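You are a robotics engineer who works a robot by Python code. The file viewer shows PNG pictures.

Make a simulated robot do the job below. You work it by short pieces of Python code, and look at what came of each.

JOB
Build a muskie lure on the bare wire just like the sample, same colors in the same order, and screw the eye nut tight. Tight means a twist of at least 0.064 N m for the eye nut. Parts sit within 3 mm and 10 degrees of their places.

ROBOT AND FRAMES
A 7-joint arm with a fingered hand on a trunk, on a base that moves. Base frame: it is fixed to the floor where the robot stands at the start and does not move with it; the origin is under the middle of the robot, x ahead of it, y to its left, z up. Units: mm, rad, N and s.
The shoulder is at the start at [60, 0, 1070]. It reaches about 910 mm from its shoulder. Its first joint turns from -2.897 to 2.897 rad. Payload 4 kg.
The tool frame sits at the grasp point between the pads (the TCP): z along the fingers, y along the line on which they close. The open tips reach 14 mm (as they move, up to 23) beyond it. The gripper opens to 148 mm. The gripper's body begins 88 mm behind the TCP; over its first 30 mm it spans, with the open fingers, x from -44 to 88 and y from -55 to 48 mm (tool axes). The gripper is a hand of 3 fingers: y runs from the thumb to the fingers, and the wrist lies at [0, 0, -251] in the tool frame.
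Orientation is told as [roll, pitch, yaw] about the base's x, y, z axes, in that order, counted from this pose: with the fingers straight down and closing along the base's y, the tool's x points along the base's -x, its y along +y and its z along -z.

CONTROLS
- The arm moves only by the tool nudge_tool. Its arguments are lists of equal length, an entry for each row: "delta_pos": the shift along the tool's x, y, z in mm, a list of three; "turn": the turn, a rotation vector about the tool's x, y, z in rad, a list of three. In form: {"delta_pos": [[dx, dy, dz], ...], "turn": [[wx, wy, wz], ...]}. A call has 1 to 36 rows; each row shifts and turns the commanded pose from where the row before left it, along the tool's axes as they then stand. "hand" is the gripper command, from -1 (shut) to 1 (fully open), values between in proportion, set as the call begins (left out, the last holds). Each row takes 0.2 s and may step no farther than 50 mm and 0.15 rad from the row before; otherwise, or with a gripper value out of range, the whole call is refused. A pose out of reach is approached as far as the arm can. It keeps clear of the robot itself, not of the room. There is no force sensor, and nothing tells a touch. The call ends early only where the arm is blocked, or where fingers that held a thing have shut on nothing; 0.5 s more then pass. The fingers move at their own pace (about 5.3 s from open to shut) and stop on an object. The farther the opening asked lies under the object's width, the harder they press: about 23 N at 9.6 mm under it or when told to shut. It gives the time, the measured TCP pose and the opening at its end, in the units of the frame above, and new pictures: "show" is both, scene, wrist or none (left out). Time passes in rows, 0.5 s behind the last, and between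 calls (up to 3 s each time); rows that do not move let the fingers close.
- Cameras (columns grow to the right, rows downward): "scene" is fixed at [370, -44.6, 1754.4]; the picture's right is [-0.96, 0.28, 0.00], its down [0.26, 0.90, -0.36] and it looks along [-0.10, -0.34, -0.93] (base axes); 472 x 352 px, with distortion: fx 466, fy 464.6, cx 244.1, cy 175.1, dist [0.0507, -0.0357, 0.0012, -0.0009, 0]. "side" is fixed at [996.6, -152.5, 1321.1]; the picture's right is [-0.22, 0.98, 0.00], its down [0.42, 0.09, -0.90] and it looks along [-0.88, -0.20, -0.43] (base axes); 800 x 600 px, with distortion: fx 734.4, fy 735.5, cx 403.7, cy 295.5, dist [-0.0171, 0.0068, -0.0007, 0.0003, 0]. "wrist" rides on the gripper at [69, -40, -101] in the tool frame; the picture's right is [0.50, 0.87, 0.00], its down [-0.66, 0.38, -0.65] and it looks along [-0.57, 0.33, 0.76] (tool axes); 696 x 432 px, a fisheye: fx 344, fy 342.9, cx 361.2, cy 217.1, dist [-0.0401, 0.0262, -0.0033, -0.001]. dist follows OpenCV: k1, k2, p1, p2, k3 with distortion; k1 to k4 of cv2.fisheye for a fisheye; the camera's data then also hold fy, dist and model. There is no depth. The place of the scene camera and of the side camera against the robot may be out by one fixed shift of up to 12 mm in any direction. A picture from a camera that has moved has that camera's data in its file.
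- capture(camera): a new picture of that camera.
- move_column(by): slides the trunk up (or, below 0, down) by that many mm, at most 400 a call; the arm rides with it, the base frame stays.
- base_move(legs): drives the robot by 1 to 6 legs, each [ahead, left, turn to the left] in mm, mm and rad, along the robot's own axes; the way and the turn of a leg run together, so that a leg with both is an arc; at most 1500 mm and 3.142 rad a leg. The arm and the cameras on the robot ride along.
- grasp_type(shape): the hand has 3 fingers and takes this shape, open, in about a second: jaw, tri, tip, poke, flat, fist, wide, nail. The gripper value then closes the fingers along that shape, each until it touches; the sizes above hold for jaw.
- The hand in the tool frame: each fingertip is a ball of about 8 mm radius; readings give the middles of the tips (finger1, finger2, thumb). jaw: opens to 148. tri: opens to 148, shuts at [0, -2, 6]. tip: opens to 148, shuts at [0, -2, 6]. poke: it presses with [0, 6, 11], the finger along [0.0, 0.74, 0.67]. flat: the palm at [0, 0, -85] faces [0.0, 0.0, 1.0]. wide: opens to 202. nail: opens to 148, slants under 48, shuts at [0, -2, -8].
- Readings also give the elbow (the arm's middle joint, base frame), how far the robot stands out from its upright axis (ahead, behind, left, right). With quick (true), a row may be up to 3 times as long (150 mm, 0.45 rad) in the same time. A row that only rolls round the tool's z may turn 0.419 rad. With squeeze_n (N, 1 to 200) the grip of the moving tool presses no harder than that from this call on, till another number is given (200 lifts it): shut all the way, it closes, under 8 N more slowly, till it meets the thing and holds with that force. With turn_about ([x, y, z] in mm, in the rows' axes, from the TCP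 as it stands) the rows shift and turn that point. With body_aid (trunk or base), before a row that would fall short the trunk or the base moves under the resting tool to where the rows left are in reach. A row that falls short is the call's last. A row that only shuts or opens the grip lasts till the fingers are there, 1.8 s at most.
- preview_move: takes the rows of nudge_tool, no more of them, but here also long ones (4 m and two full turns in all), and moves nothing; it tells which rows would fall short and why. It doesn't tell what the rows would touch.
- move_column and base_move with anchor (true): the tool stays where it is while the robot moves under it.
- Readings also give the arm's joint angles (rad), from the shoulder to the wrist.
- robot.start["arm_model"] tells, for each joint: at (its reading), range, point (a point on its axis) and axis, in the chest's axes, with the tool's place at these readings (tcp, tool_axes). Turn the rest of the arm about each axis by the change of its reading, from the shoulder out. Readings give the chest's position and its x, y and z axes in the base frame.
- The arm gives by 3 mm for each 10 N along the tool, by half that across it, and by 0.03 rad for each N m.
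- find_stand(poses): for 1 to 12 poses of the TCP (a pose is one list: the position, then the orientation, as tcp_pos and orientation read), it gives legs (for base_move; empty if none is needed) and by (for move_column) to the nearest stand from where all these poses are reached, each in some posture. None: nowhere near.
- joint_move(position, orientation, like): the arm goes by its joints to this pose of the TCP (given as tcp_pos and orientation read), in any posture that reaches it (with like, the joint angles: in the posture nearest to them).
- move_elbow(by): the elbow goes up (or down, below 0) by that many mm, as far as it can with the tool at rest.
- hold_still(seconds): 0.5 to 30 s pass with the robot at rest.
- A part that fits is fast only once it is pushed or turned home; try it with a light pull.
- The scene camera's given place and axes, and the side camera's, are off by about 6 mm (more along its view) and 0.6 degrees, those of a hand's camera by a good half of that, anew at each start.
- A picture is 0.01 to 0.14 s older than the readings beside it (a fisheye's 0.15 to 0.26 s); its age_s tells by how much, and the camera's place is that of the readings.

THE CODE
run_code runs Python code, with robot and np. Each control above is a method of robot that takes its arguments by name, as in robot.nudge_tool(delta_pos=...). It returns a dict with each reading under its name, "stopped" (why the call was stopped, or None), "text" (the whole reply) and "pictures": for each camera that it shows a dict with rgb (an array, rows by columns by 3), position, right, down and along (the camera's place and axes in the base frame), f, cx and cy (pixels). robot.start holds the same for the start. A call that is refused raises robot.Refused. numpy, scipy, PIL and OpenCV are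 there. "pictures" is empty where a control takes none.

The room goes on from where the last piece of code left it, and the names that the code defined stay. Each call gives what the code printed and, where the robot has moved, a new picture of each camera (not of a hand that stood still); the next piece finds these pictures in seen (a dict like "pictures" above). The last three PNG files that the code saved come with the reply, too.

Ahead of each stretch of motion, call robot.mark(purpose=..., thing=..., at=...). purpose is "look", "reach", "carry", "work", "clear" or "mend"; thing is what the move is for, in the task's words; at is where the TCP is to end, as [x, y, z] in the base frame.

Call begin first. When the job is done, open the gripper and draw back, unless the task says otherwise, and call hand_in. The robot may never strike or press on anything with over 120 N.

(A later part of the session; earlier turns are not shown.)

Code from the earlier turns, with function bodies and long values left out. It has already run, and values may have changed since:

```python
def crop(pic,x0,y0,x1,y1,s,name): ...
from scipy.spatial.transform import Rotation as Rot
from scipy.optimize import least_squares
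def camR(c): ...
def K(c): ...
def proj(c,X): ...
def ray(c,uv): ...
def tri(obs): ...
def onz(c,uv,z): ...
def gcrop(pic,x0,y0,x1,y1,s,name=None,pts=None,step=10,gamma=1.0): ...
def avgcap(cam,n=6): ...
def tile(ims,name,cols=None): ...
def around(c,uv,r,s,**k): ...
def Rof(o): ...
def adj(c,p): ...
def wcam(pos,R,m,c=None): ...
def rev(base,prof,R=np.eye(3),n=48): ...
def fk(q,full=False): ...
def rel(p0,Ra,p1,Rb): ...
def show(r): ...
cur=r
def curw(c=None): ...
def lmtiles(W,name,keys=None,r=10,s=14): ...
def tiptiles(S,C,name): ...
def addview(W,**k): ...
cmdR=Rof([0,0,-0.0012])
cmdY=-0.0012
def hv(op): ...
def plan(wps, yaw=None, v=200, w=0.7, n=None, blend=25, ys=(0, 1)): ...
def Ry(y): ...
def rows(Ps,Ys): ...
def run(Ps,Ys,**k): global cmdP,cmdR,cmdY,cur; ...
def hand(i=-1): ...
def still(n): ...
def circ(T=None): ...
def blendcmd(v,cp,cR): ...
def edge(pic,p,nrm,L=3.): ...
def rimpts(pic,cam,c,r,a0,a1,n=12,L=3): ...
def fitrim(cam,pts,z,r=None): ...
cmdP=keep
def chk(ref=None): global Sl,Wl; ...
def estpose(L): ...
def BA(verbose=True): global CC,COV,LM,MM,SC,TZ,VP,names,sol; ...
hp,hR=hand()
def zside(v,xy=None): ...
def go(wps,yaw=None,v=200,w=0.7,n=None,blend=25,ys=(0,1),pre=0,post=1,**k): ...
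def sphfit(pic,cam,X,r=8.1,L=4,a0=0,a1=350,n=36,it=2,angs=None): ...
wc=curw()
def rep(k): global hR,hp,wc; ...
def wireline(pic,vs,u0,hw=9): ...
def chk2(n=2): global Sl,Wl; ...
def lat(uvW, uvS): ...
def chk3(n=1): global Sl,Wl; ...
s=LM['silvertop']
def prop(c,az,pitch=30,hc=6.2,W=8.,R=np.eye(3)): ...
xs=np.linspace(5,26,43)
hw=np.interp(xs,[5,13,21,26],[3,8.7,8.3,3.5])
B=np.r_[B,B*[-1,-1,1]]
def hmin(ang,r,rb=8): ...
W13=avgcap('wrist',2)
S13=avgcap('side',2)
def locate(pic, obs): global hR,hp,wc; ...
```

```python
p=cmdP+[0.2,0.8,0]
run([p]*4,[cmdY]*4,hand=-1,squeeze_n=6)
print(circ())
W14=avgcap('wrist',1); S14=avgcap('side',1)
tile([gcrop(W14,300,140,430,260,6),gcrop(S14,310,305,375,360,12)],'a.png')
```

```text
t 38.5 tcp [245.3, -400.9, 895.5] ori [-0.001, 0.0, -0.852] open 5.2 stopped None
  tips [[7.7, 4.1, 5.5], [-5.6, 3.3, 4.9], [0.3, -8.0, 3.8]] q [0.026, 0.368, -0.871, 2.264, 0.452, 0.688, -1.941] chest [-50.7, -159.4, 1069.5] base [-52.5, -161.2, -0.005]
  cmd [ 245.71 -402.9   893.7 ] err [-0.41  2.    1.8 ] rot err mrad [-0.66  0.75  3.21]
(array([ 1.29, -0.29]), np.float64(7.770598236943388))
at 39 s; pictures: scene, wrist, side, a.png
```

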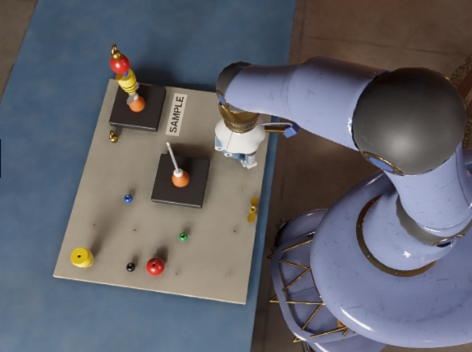

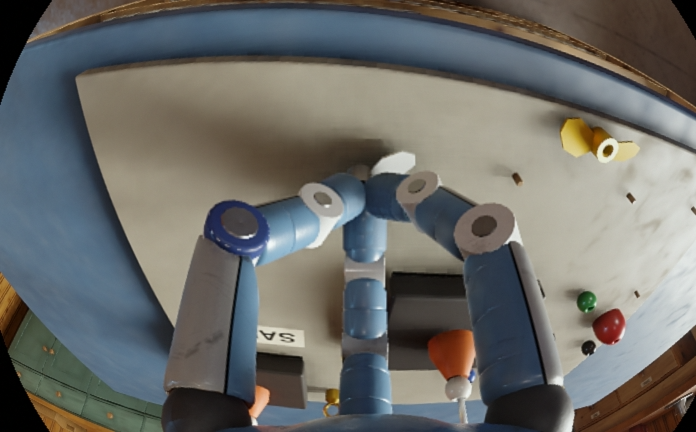

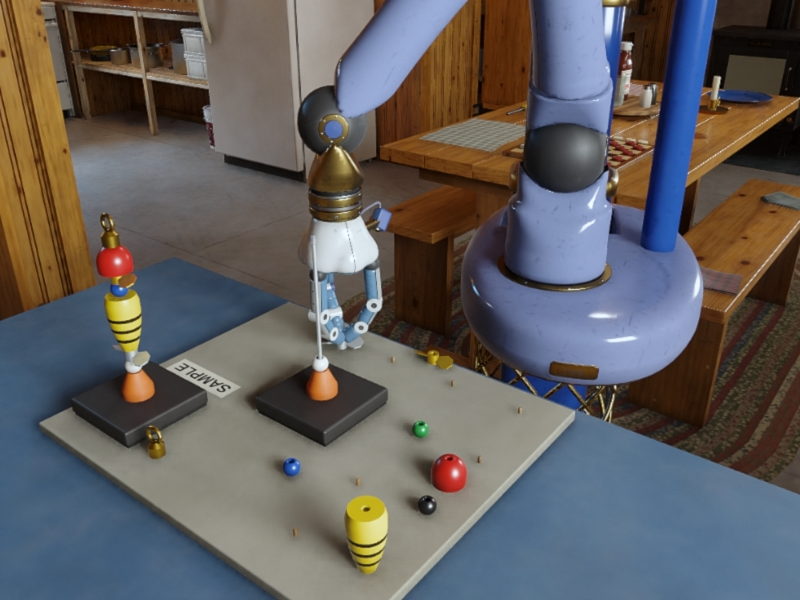

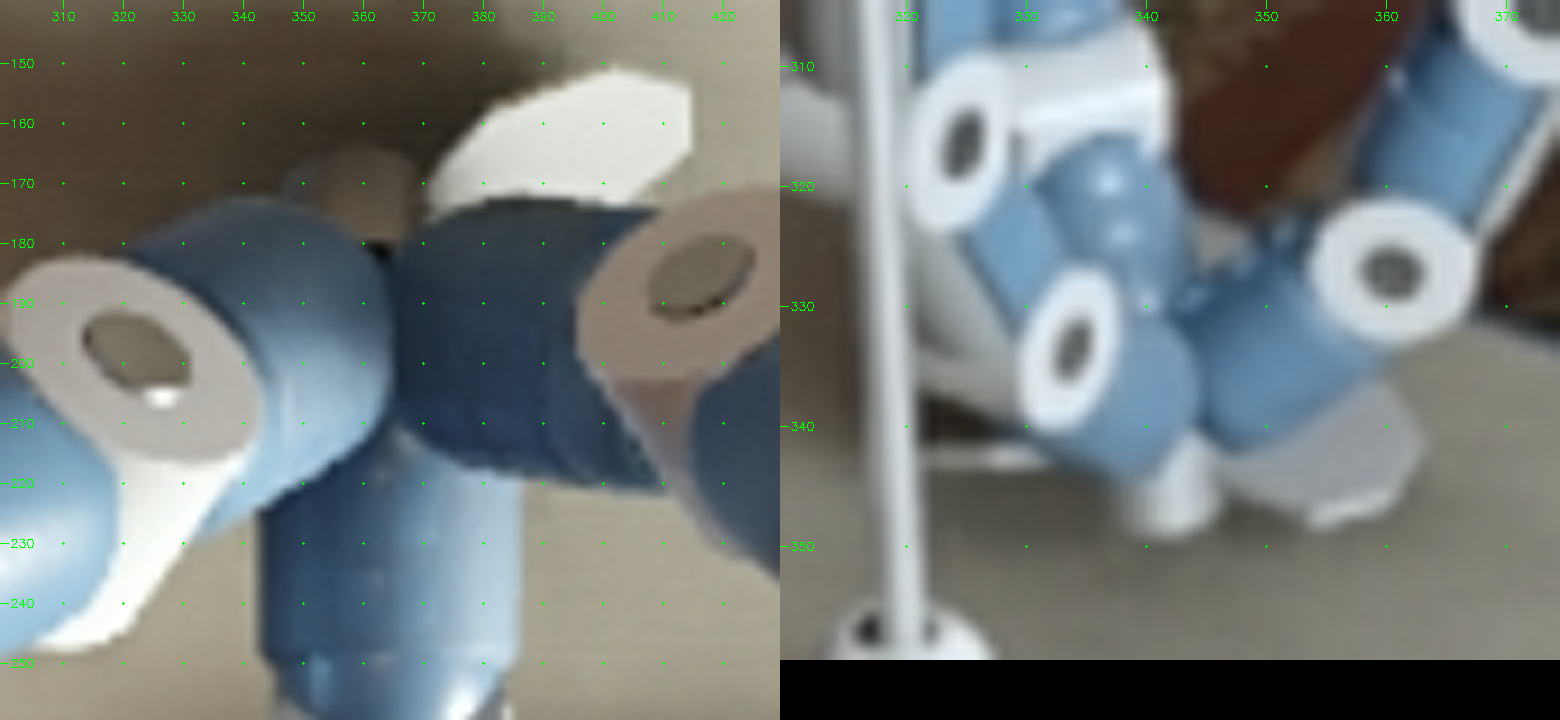

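```python
robot.mark(purpose='mend',thing='silver prop',at=[245.6,-403.2,890.7])
p=cmdP.copy(); q=np.array([245.6,-403.3,890.7])
run([p,p,p,(p+q)/2,q,q],[cmdY]*6,hand=hv(22),squeeze_n=12)
print(circ())
W15=avgcap('wrist',1); S15=avgcap('side',1)
tile([gcrop(W15,300,140,430,260,6),gcrop(S15,310,305,375,360,12)],'a.png')
lmtiles(W15,'b.png',keys=['p1','p2','green','silvertop','goldtop','c2','l1','l3'],r=16,s=10)
```

```text
t 40.5 tcp [246.4, -402.7, 892.2] ori [-0.001, 0.0, -0.852] open 21.5 stopped None
  tips [[17.2, 9.4, 5.2], [-16.5, 9.4, 5.5], [-0.2, -18.7, 5.4]] q [0.038, 0.379, -0.86, 2.265, 0.464, 0.677, -1.953] chest [-50.6, -159.6, 1069.5] base [-52.5, -161.2, -0.005]
  cmd [ 245.6 -403.3  890.7] err [0.8 0.6 1.5] rot err mrad [-0.66  0.75  3.21]
(array([0.35, 0.4 ]), np.float64(19.104537825402108))
at 41 s; pictures: scene, wrist, side, a.png, b.png
```

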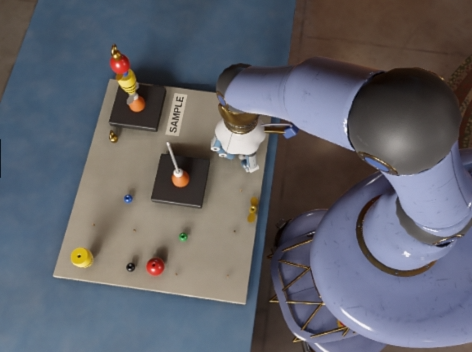

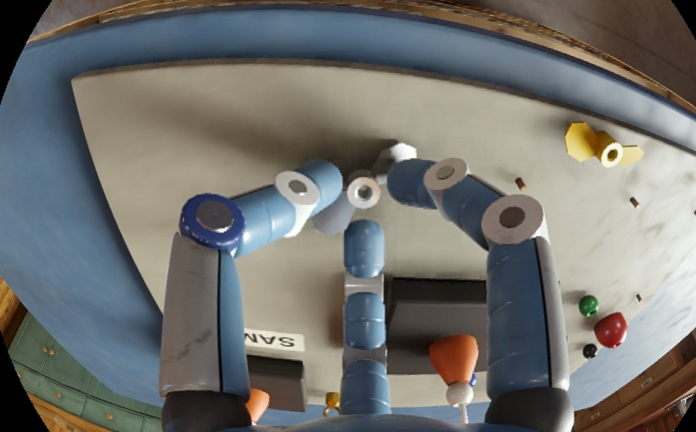

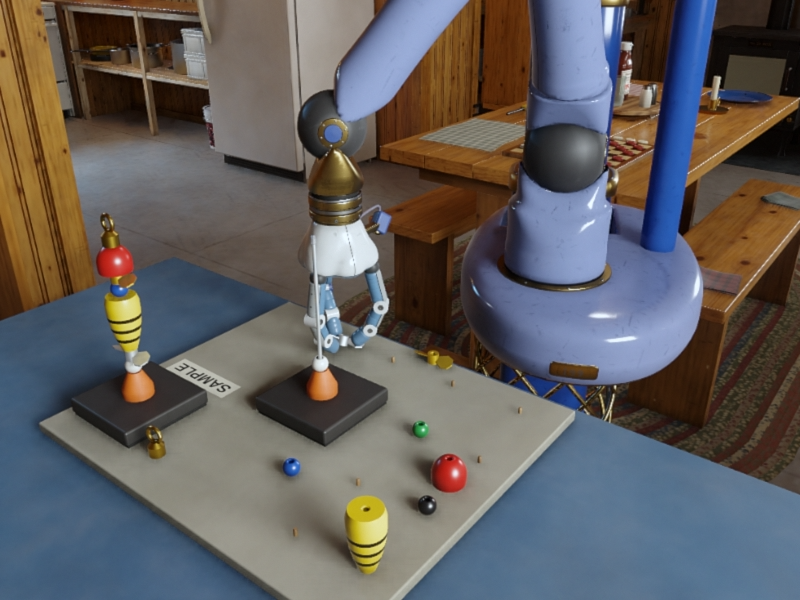

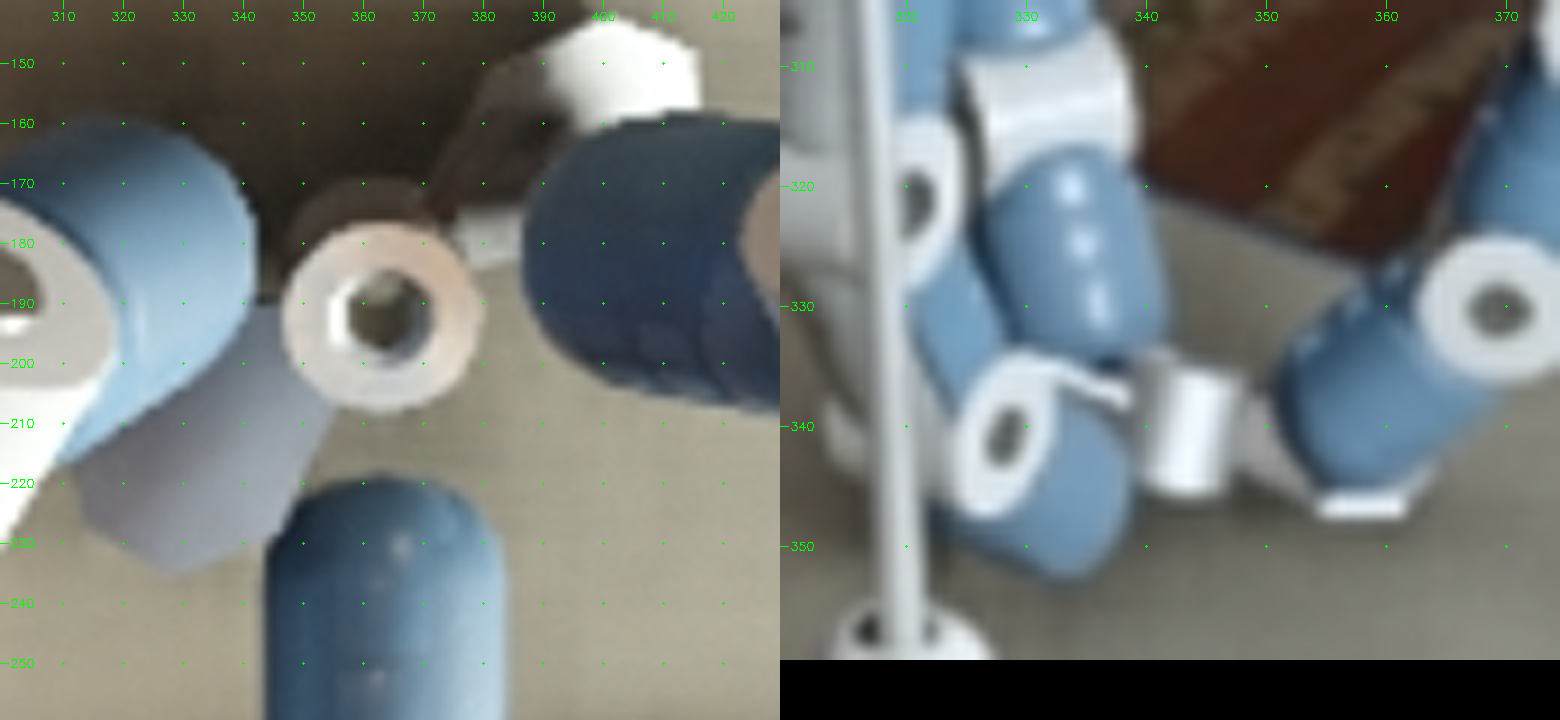

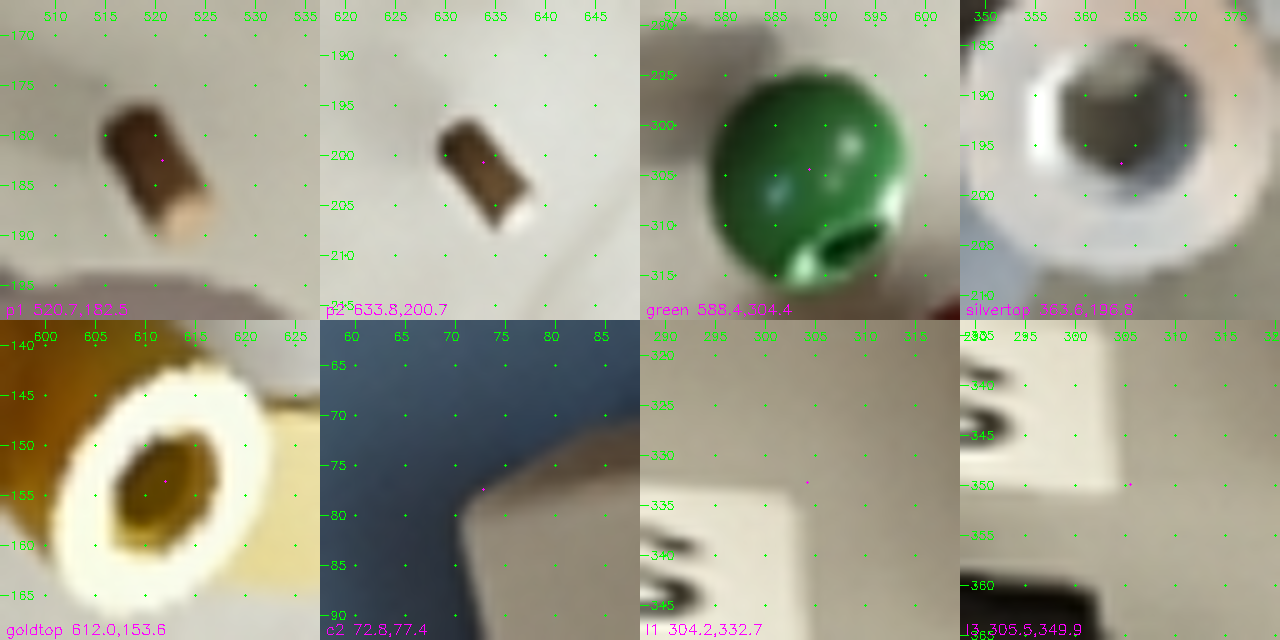

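```python
from scipy.spatial.transform import Slerp
def Rtilt(yaw,t):
    a=yaw+np.radians(150-90); return Rot.from_rotvec(np.radians(t)*np.array([np.cos(a),np.sin(a),0])).as_matrix()@Rof([0,0,yaw])
def goR(wps,R1,v=200,w=0.55,n=None,blend=25,ys=(0,1),post=1,pre=0,**k):
    ang=Rot.from_matrix(R1@cmdR.T).magnitude()
    Ps,U=plan(wps,cmdY+max(ang,1e-6),v,w,n,blend,ys); U=np.clip((U-cmdY)/max(ang,1e-6),0,1)
    Rs=list(Slerp([0,1],Rot.from_matrix([cmdR,R1]))(U).as_matrix())
    return run([cmdP]*pre+list(Ps)+[Ps[-1]]*post,[cmdR]*pre+Rs+[Rs[-1]]*post,**k)
PIN=np.array([-7*.866,-7*.5,5.5])   # pinch point between thumb and finger2, tool frame
R1=Rtilt(np.radians(-52),25)
tg=s+[0,0,14]-R1@PIN; print(tg)
a,b=rel(cmdP,cmdR,tg,R1); print(robot.preview_move(delta_pos=[a],turn=[b])['text'])
Ps=[cmdP+[0,0,2],cmdP+[0,0,5]]+[cmdP+[0,0,5]+(tg-cmdP-[0,0,5])*u for u in (.3,.6,.85,1,1,1,1)]
Rs=list(Slerp([0,1],Rot.from_matrix([cmdR,R1]))([0,0,.12,.38,.66,.9,1,1,1]).as_matrix())
run(Ps,Rs)
W16=avgcap('wrist',2); S16=avgcap('side',1)
tile([gcrop(W16,290,120,440,260,5,pts=proj(curw(),prop(s,104,W=8.7))),gcrop(S16,305,295,375,360,11,pts=proj(SC,prop(s,104,W=8.7)))],'a.png')
lmtiles(W16,'b.png',keys=['p1','p2','p3','p4','black','green','silvertop','goldtop','c2','c3','l1','l3'],r=16,s=10)
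```

```text
[ 244.67 -398.49  906.66]
every row is in reach
fingertips at the last pose, as now bent (base frame): [[241.0, -379.0, 910.0], [261.0, -402.0, 898.0], [229.0, -407.0, 897.0]]
t 42.4 tcp [245.1, -399.0, 906.0] ori [0.23, 0.372, -0.86] open 21.5 stopped None
  tips [[16.9, 9.9, 5.5], [-16.5, 9.4, 5.5], [-0.2, -18.7, 5.4]] q [0.354, 0.583, -0.735, 1.958, 0.553, 1.239, -2.068] chest [-50.7, -159.7, 1069.5] base [-52.5, -161.2, -0.005]
  cmd [ 244.67 -398.49  906.66] err [ 0.43 -0.51 -0.66] rot err mrad [-1.48 -2.42  3.62]
at 42 s; pictures: scene, wrist, side, a.png, b.png
```

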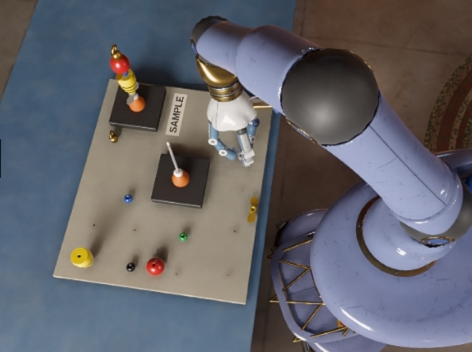

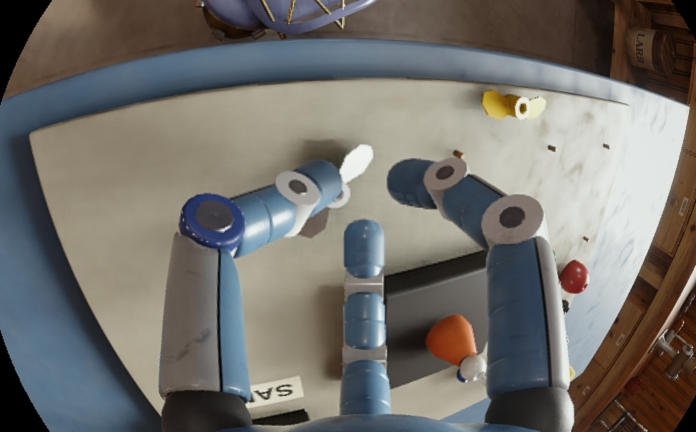

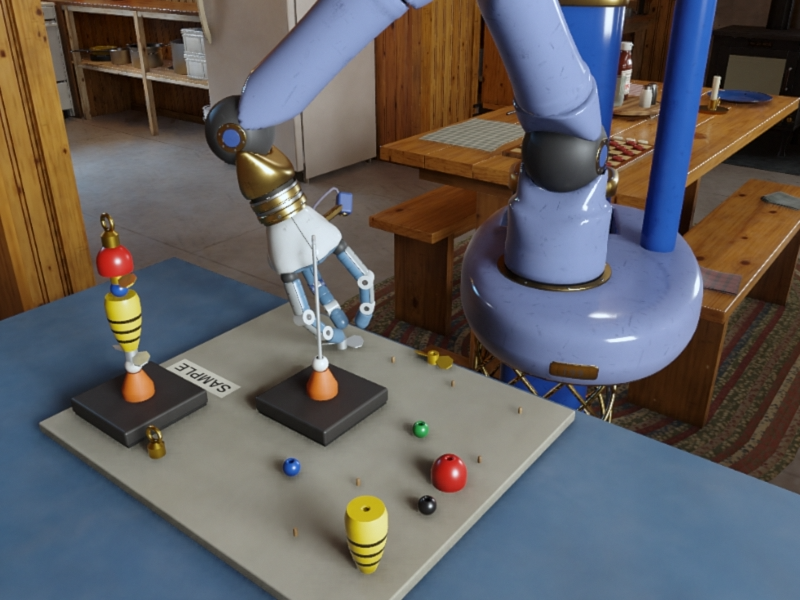

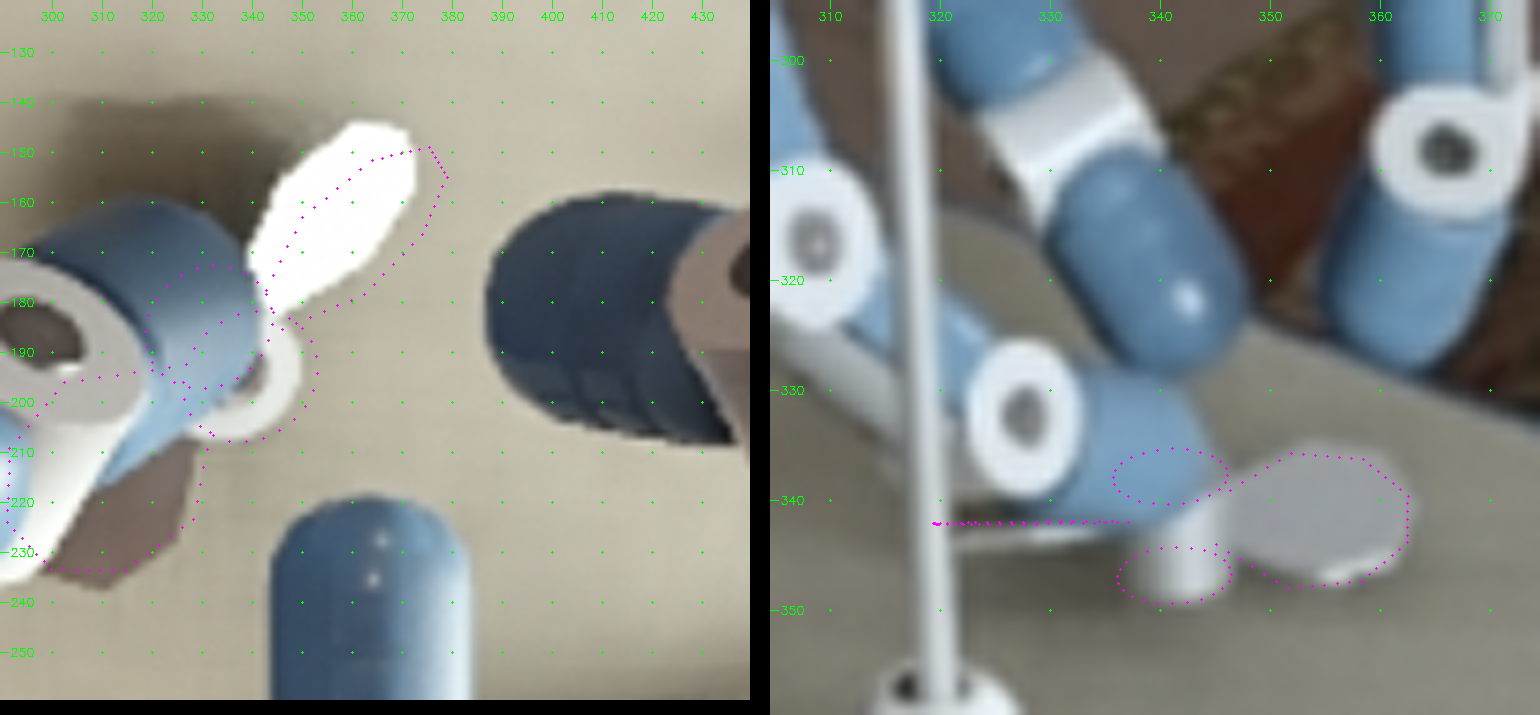

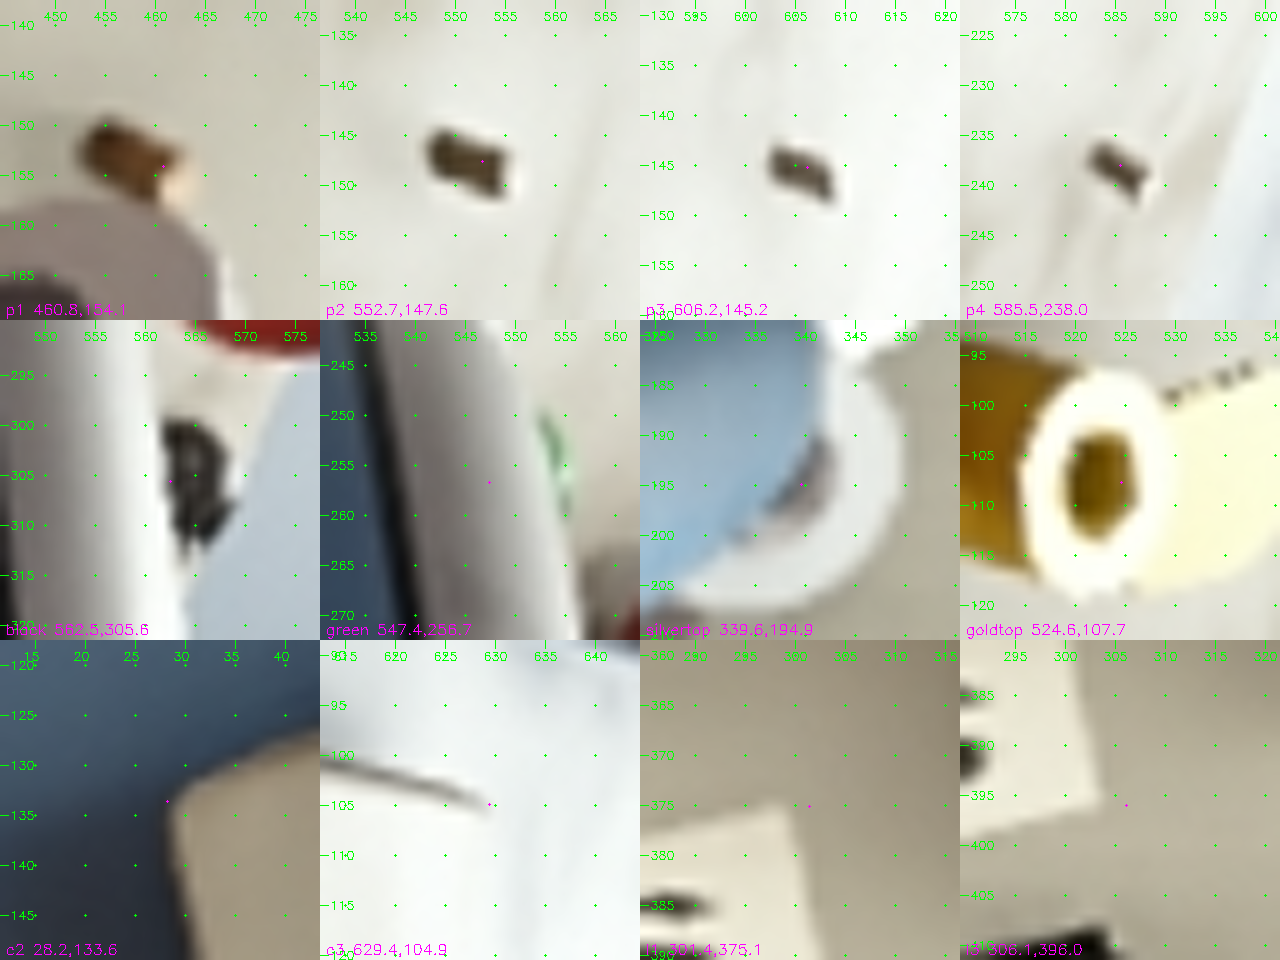

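```python
addview({'p1':(458.6,154.1),'p2':(552,148.3),'p3':(606,146),'p4':(585.6,238.9),'goldtop':(522.6,107.9),'c2':(28.4,133.4),'l1':(299.5,375),'l3':(304.1,396)})
BA(['wiretop','silvertop','goldtop','c2']); rep('silvertop'); s=LM['silvertop']; wt=LM['wiretop']
e=rimpts(W16,wc,onz(wc,(336.5,194.2),s[2]),6.5,-50,100,14,L=2.5); print(fitrim(wc,e,s[2]),fitrim(wc,e,s[2],6.55))
s2=np.r_[fitrim(wc,e,s[2],6.55)[0][:2],s[2]]
print('pinch now',hp+hR@PIN-s2)
T=hp+np.array(cur['fingertips'])@hR.T
tile([gcrop(W16,290,120,440,260,5,pts=np.r_[proj(wc,prop(s2,110,W=8.7)),proj(wc,T)]),gcrop(S16,305,295,375,360,11,pts=proj(SC,np.r_[prop(s2,110,W=8.7),T]))],'a.png')
```

```text
cost 221.1633971556487 325
side [-7.06 -5.4  -5.14] [ 2.47 -4.99 -0.48] scene [-16.9   -6.88  -0.89] [12.51  6.9  -6.55] 
mount [ 4.82 -4.52 -2.4 ] [-3.59 -0.59  0.21] sd [0.35 0.38 0.99] tz 0.5525281898340549
 view [0.4  0.87 0.57] [-3.12  3.64  0.91]
silvertop [ 245.19 -402.58  884.09] [0.45 0.42 1.04]
goldtop [ 255.91 -287.13  884.14] [0.51 0.47 1.04]
wiretop [ 374.99 -383.08 1067.18] [0.5  0.45 1.02]
c2 [ 140.4  -509.94  871.32] [0.48 0.49 1.05]
  outlier W1 wirebase [2.88 1.61]
  outlier tS4 0 [-3.19 -0.56]
hand [ 245.5  -398.13  906.57] -cmd [ 0.83  0.36 -0.08] rot [-4.6   1.22  4.53] | silvertop -hand [ -0.31  -4.45 -22.48] tool [-11.13  -7.47  18.59]
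(array([ 244.9 , -402.66,    6.41]), np.float64(0.06345297662212891)) (array([ 244.75, -402.74,    5.  ]), np.float64(0.07368658083174198))
pinch now [ 1.31  0.6  14.55]
at 42 s; pictures: a.png
```

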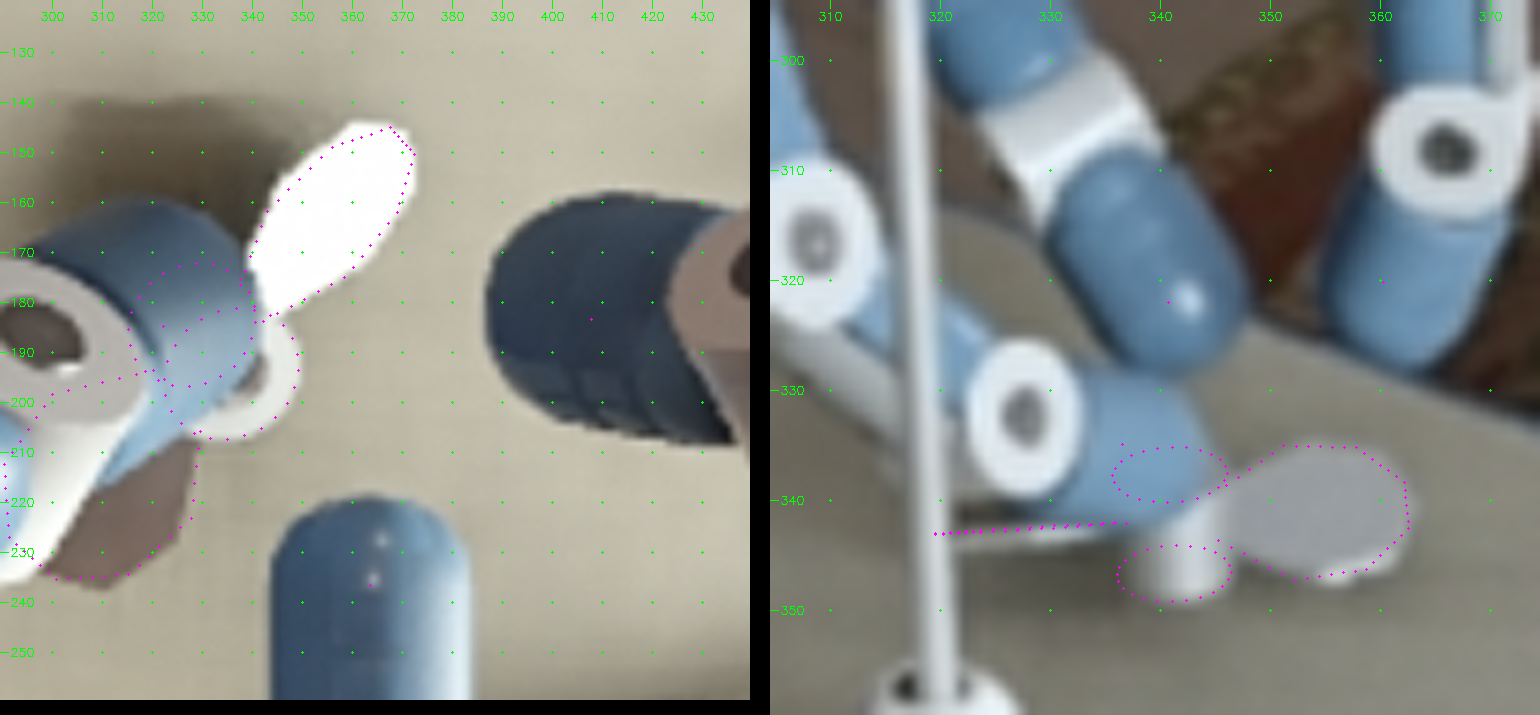

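```python
R1=Rtilt(np.radians(-48),25)
dp_=hp-cmdP
tg=s2+[0,0,-1.7]-R1@PIN-dp_*[.9,.8,1]; print(tg)
robot.mark(purpose='mend',thing='silver prop',at=tg.round(1).tolist())
goR([tg],R1,n=3,post=1,ys=(0,.7))
W17=avgcap('wrist',1); S17=avgcap('side',1)
tile([gcrop(W17,290,140,440,280,5),gcrop(S17,305,305,375,365,11,pts=proj(SC,prop(s2,110,W=8.7)))],'a.png')
```

```text
[ 243.17 -399.1   890.42]
t 43.5 tcp [243.4, -399.8, 891.6] ori [0.229, 0.373, -0.796] open 21.7 stopped None
  tips [[16.9, 9.9, 5.5], [-15.9, 9.6, 5.7], [0.4, -17.8, 5.7]] q [0.353, 0.628, -0.73, 1.953, 0.562, 1.218, -2.138] chest [-50.7, -159.5, 1069.2] base [-52.5, -161.2, -0.005]
  cmd [ 243.17 -399.1   890.42] err [ 0.23 -0.7   1.18] rot err mrad [-1.26 -1.15 -1.83]
at 44 s; pictures: scene, wrist, side, a.png
```

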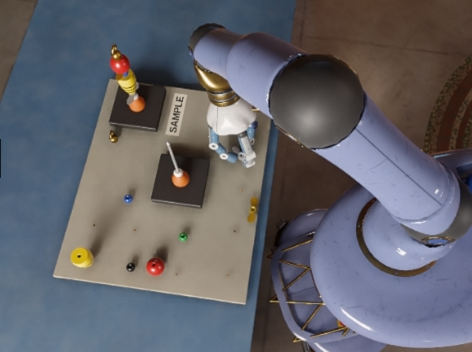

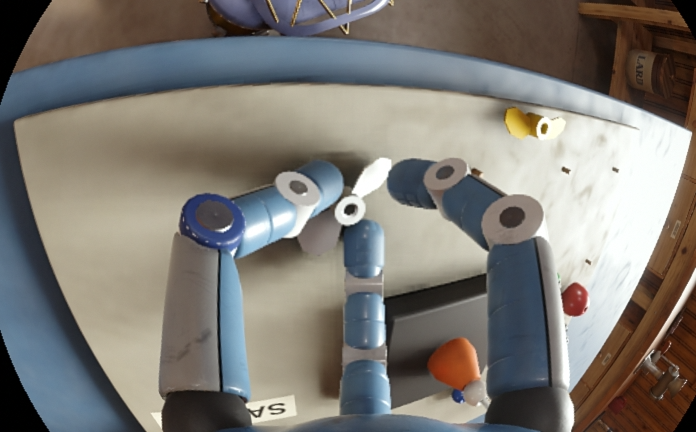

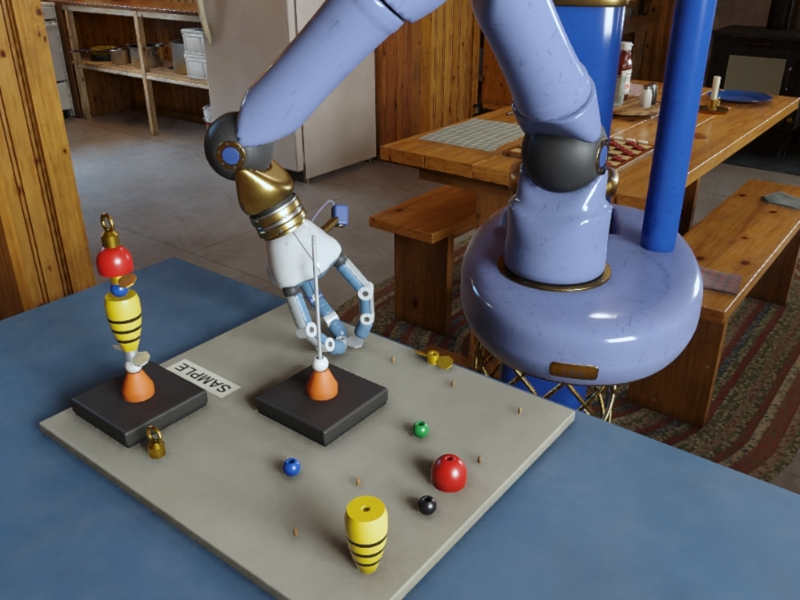

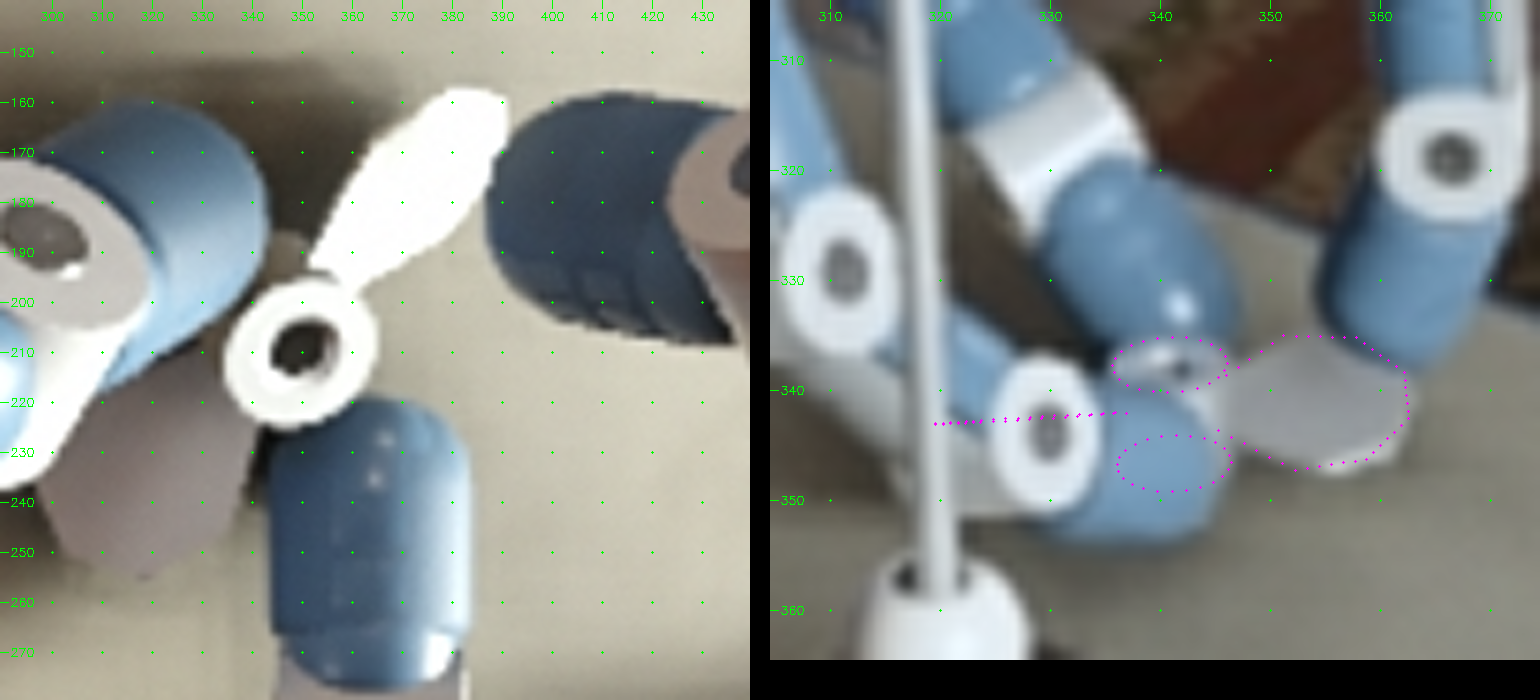

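```python
lmtiles(W17,'b.png',keys=['p2','p3','p4','goldtop','c2','l1','l3','silvertop'],r=16,s=10)
```

```text
at 44 s; pictures: b.png
```

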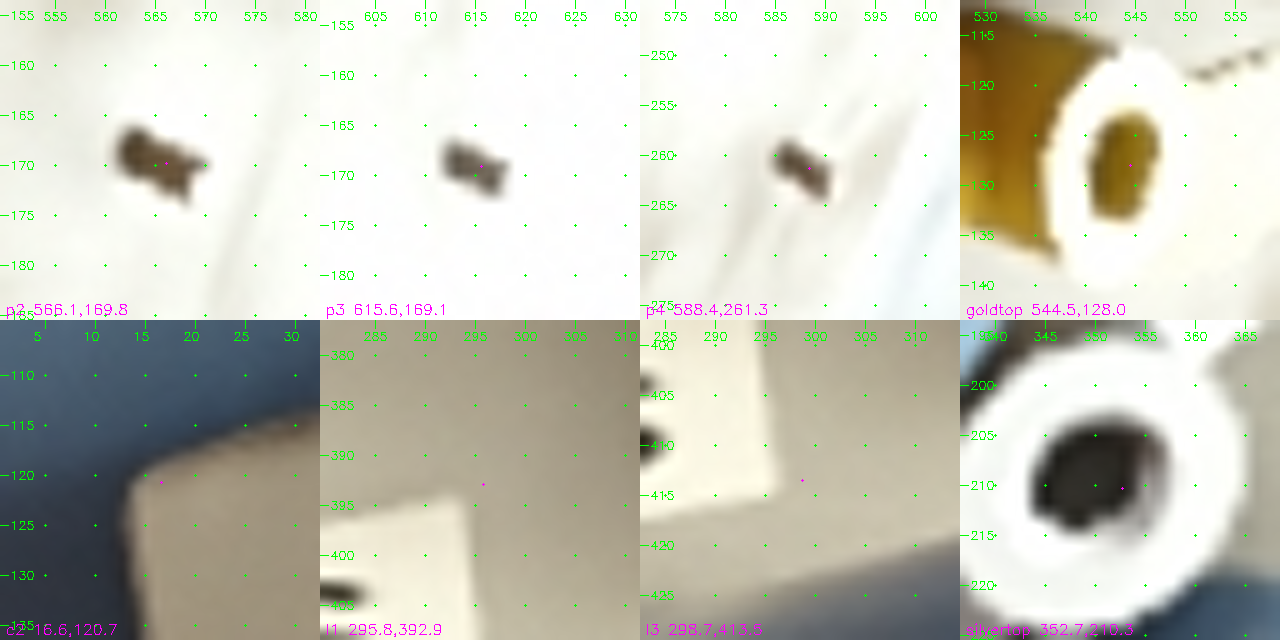

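```python
locate(W17,{'p2':(566,170.2),'p3':(615.5,169.6),'p4':(588.1,261.6),'goldtop':(543.7,128.2),'c2':(13.2,120.5),'l1':(293.8,393.7),'l3':(296.8,415.1)})
s3=onz(wc,(349.6,209.6),s[2]); d=hp+hR@PIN-s3; print(s3,'pinch-hub',d)
assert np.abs(d[:2]).max()<1.2
run(*still(2),hand=hv(4),squeeze_n=7)
W18=avgcap('wrist',1); S18=avgcap('side',1)
tile([gcrop(W18,290,140,440,280,5),gcrop(S18,305,305,375,365,11,pts=proj(SC,prop(s2,110,W=8.7)))],'a.png')
print(np.linalg.norm(np.array(cur['fingertips'])[:,:2],axis=1))
```

```text
hand [ 244.19 -398.71  890.88] -cmd [1.02 0.39 0.46] rot [-0.18 -0.89 -0.21] res 1.0423604001218223
[ 244.51 -402.66  884.09] pinch-hub [ 0.52  0.01 -1.15]
Traceback (most recent call last):
  File "code50", line 5, in <module>
    run(*still(2),hand=hv(4),squeeze_n=7)
    ~~~^^^^^^^^^^^^^^^^^^^^^^^^^^^^^^^^^^
  File "code14", line 35, in run
    r=robot.nudge_tool(delta_pos=dp,turn=tr,**k); cur=r; cmdP,cmdR=p,R
Refused: row 1 steps farther than a row can; nothing moved
at 44 s; pictures: scene, wrist, side
```

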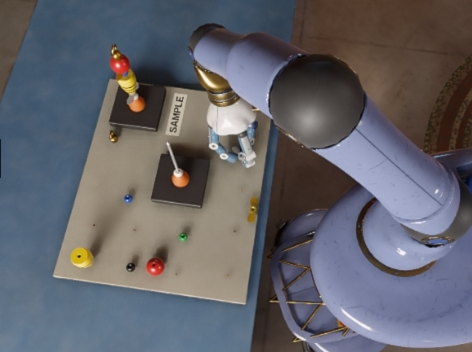

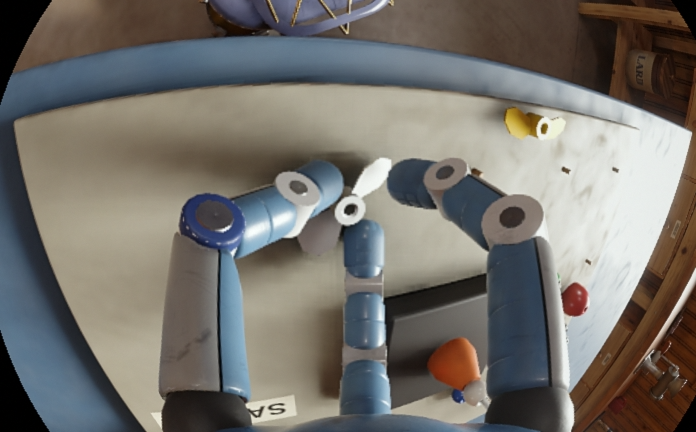

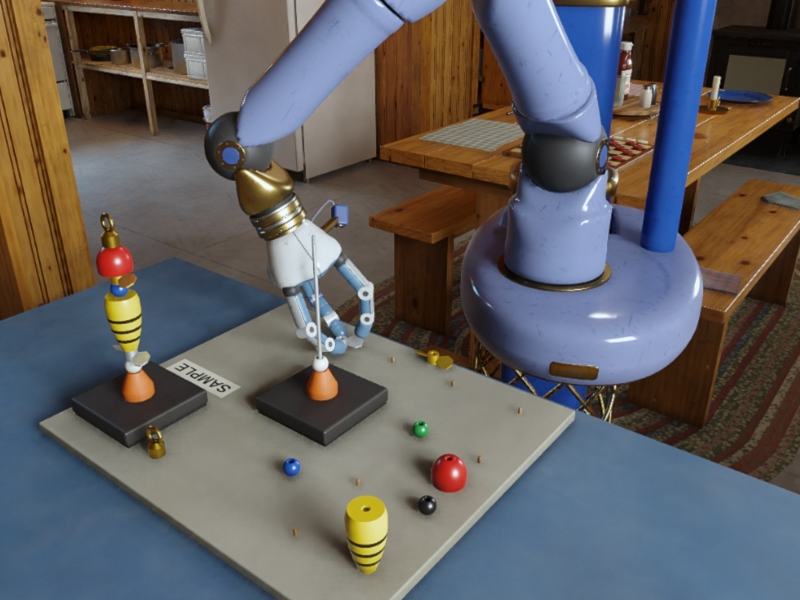

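```python
def still(n): return [cmdP.copy()]*n,[cmdR.copy()]*n
p=cmdP+[-.3,0,-.7]
run([p]*3,[cmdR]*3,hand=hv(4),squeeze_n=7)
W18=avgcap('wrist',1); S18=avgcap('side',1)
tile([gcrop(W18,290,140,440,280,5),gcrop(S18,305,305,375,365,11,pts=proj(SC,prop(s2,110,W=8.7)))],'a.png')
print(np.linalg.norm(np.array(cur['fingertips'])[:,:2],axis=1))
```

```text
t 45.0 tcp [242.1, -398.0, 889.9] ori [0.231, 0.373, -0.796] open 12.8 stopped None
  tips [[6.4, 3.5, 3.4], [-10.9, 8.1, 6.2], [0.1, -14.0, 5.3]] q [0.354, 0.628, -0.728, 1.958, 0.564, 1.215, -2.143] chest [-50.6, -159.6, 1069.1] base [-52.5, -161.2, -0.005]
  cmd [ 242.87 -399.1   889.72] err [-0.77  1.1   0.18] rot err mrad [ 0.05 -2.48 -2.56]
[ 7.29 13.58 14.  ]
at 45 s; pictures: scene, wrist, side, a.png
```

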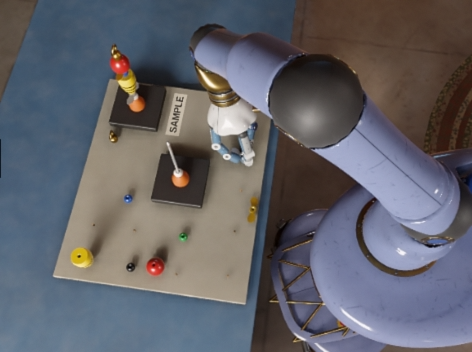

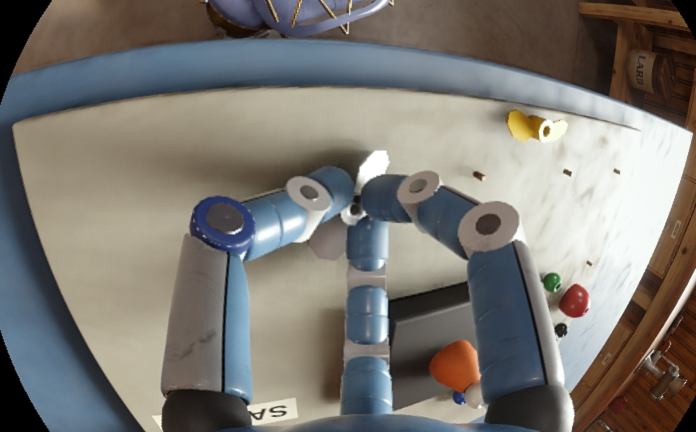

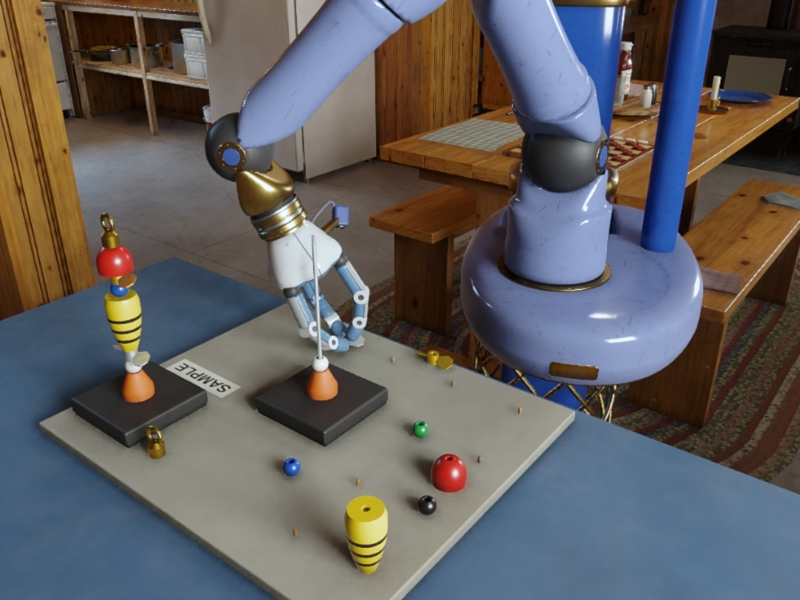

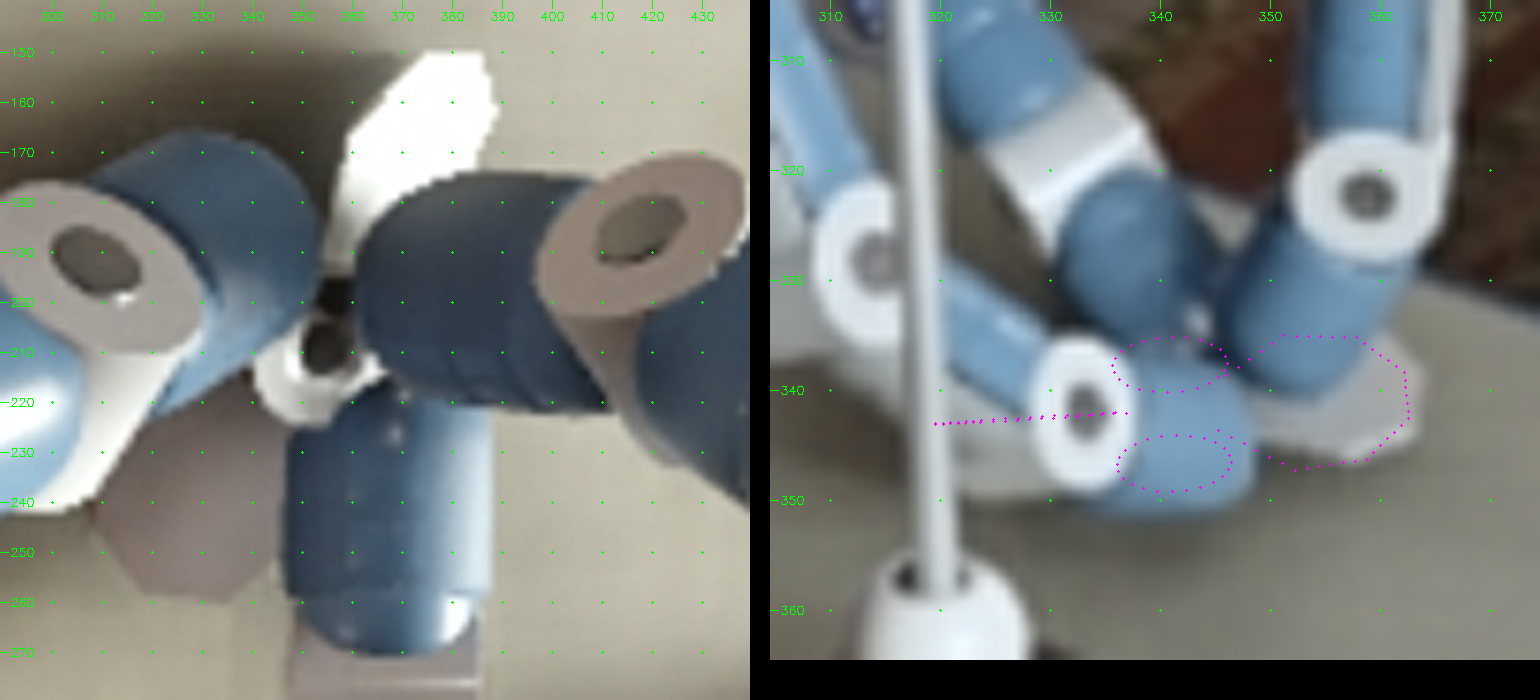

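```python
robot.mark(purpose='carry',thing='silver prop',at=[374,-380,1010])
goR([cmdP+[0,0,14]],cmdR,n=3,post=1)
W19=avgcap('wrist',2); S19=avgcap('side',1)
tile([gcrop(W19,290,140,440,280,5),gcrop(S19,305,295,375,360,11)],'a.png')
```

```text
t 46.1 tcp [243.2, -400.0, 905.2] ori [0.231, 0.373, -0.796] open 14.1 stopped None
  tips [[6.8, 4.2, 2.9], [-11.9, 7.9, 6.4], [0.1, -14.0, 5.3]] q [0.346, 0.597, -0.74, 1.95, 0.539, 1.241, -2.121] chest [-50.5, -159.7, 1069.1] base [-52.5, -161.2, -0.005]
  cmd [ 242.87 -399.1   903.72] err [ 0.33 -0.9   1.48] rot err mrad [ 0.05 -2.48 -2.56]
at 46 s; pictures: scene, wrist, side, a.png
```

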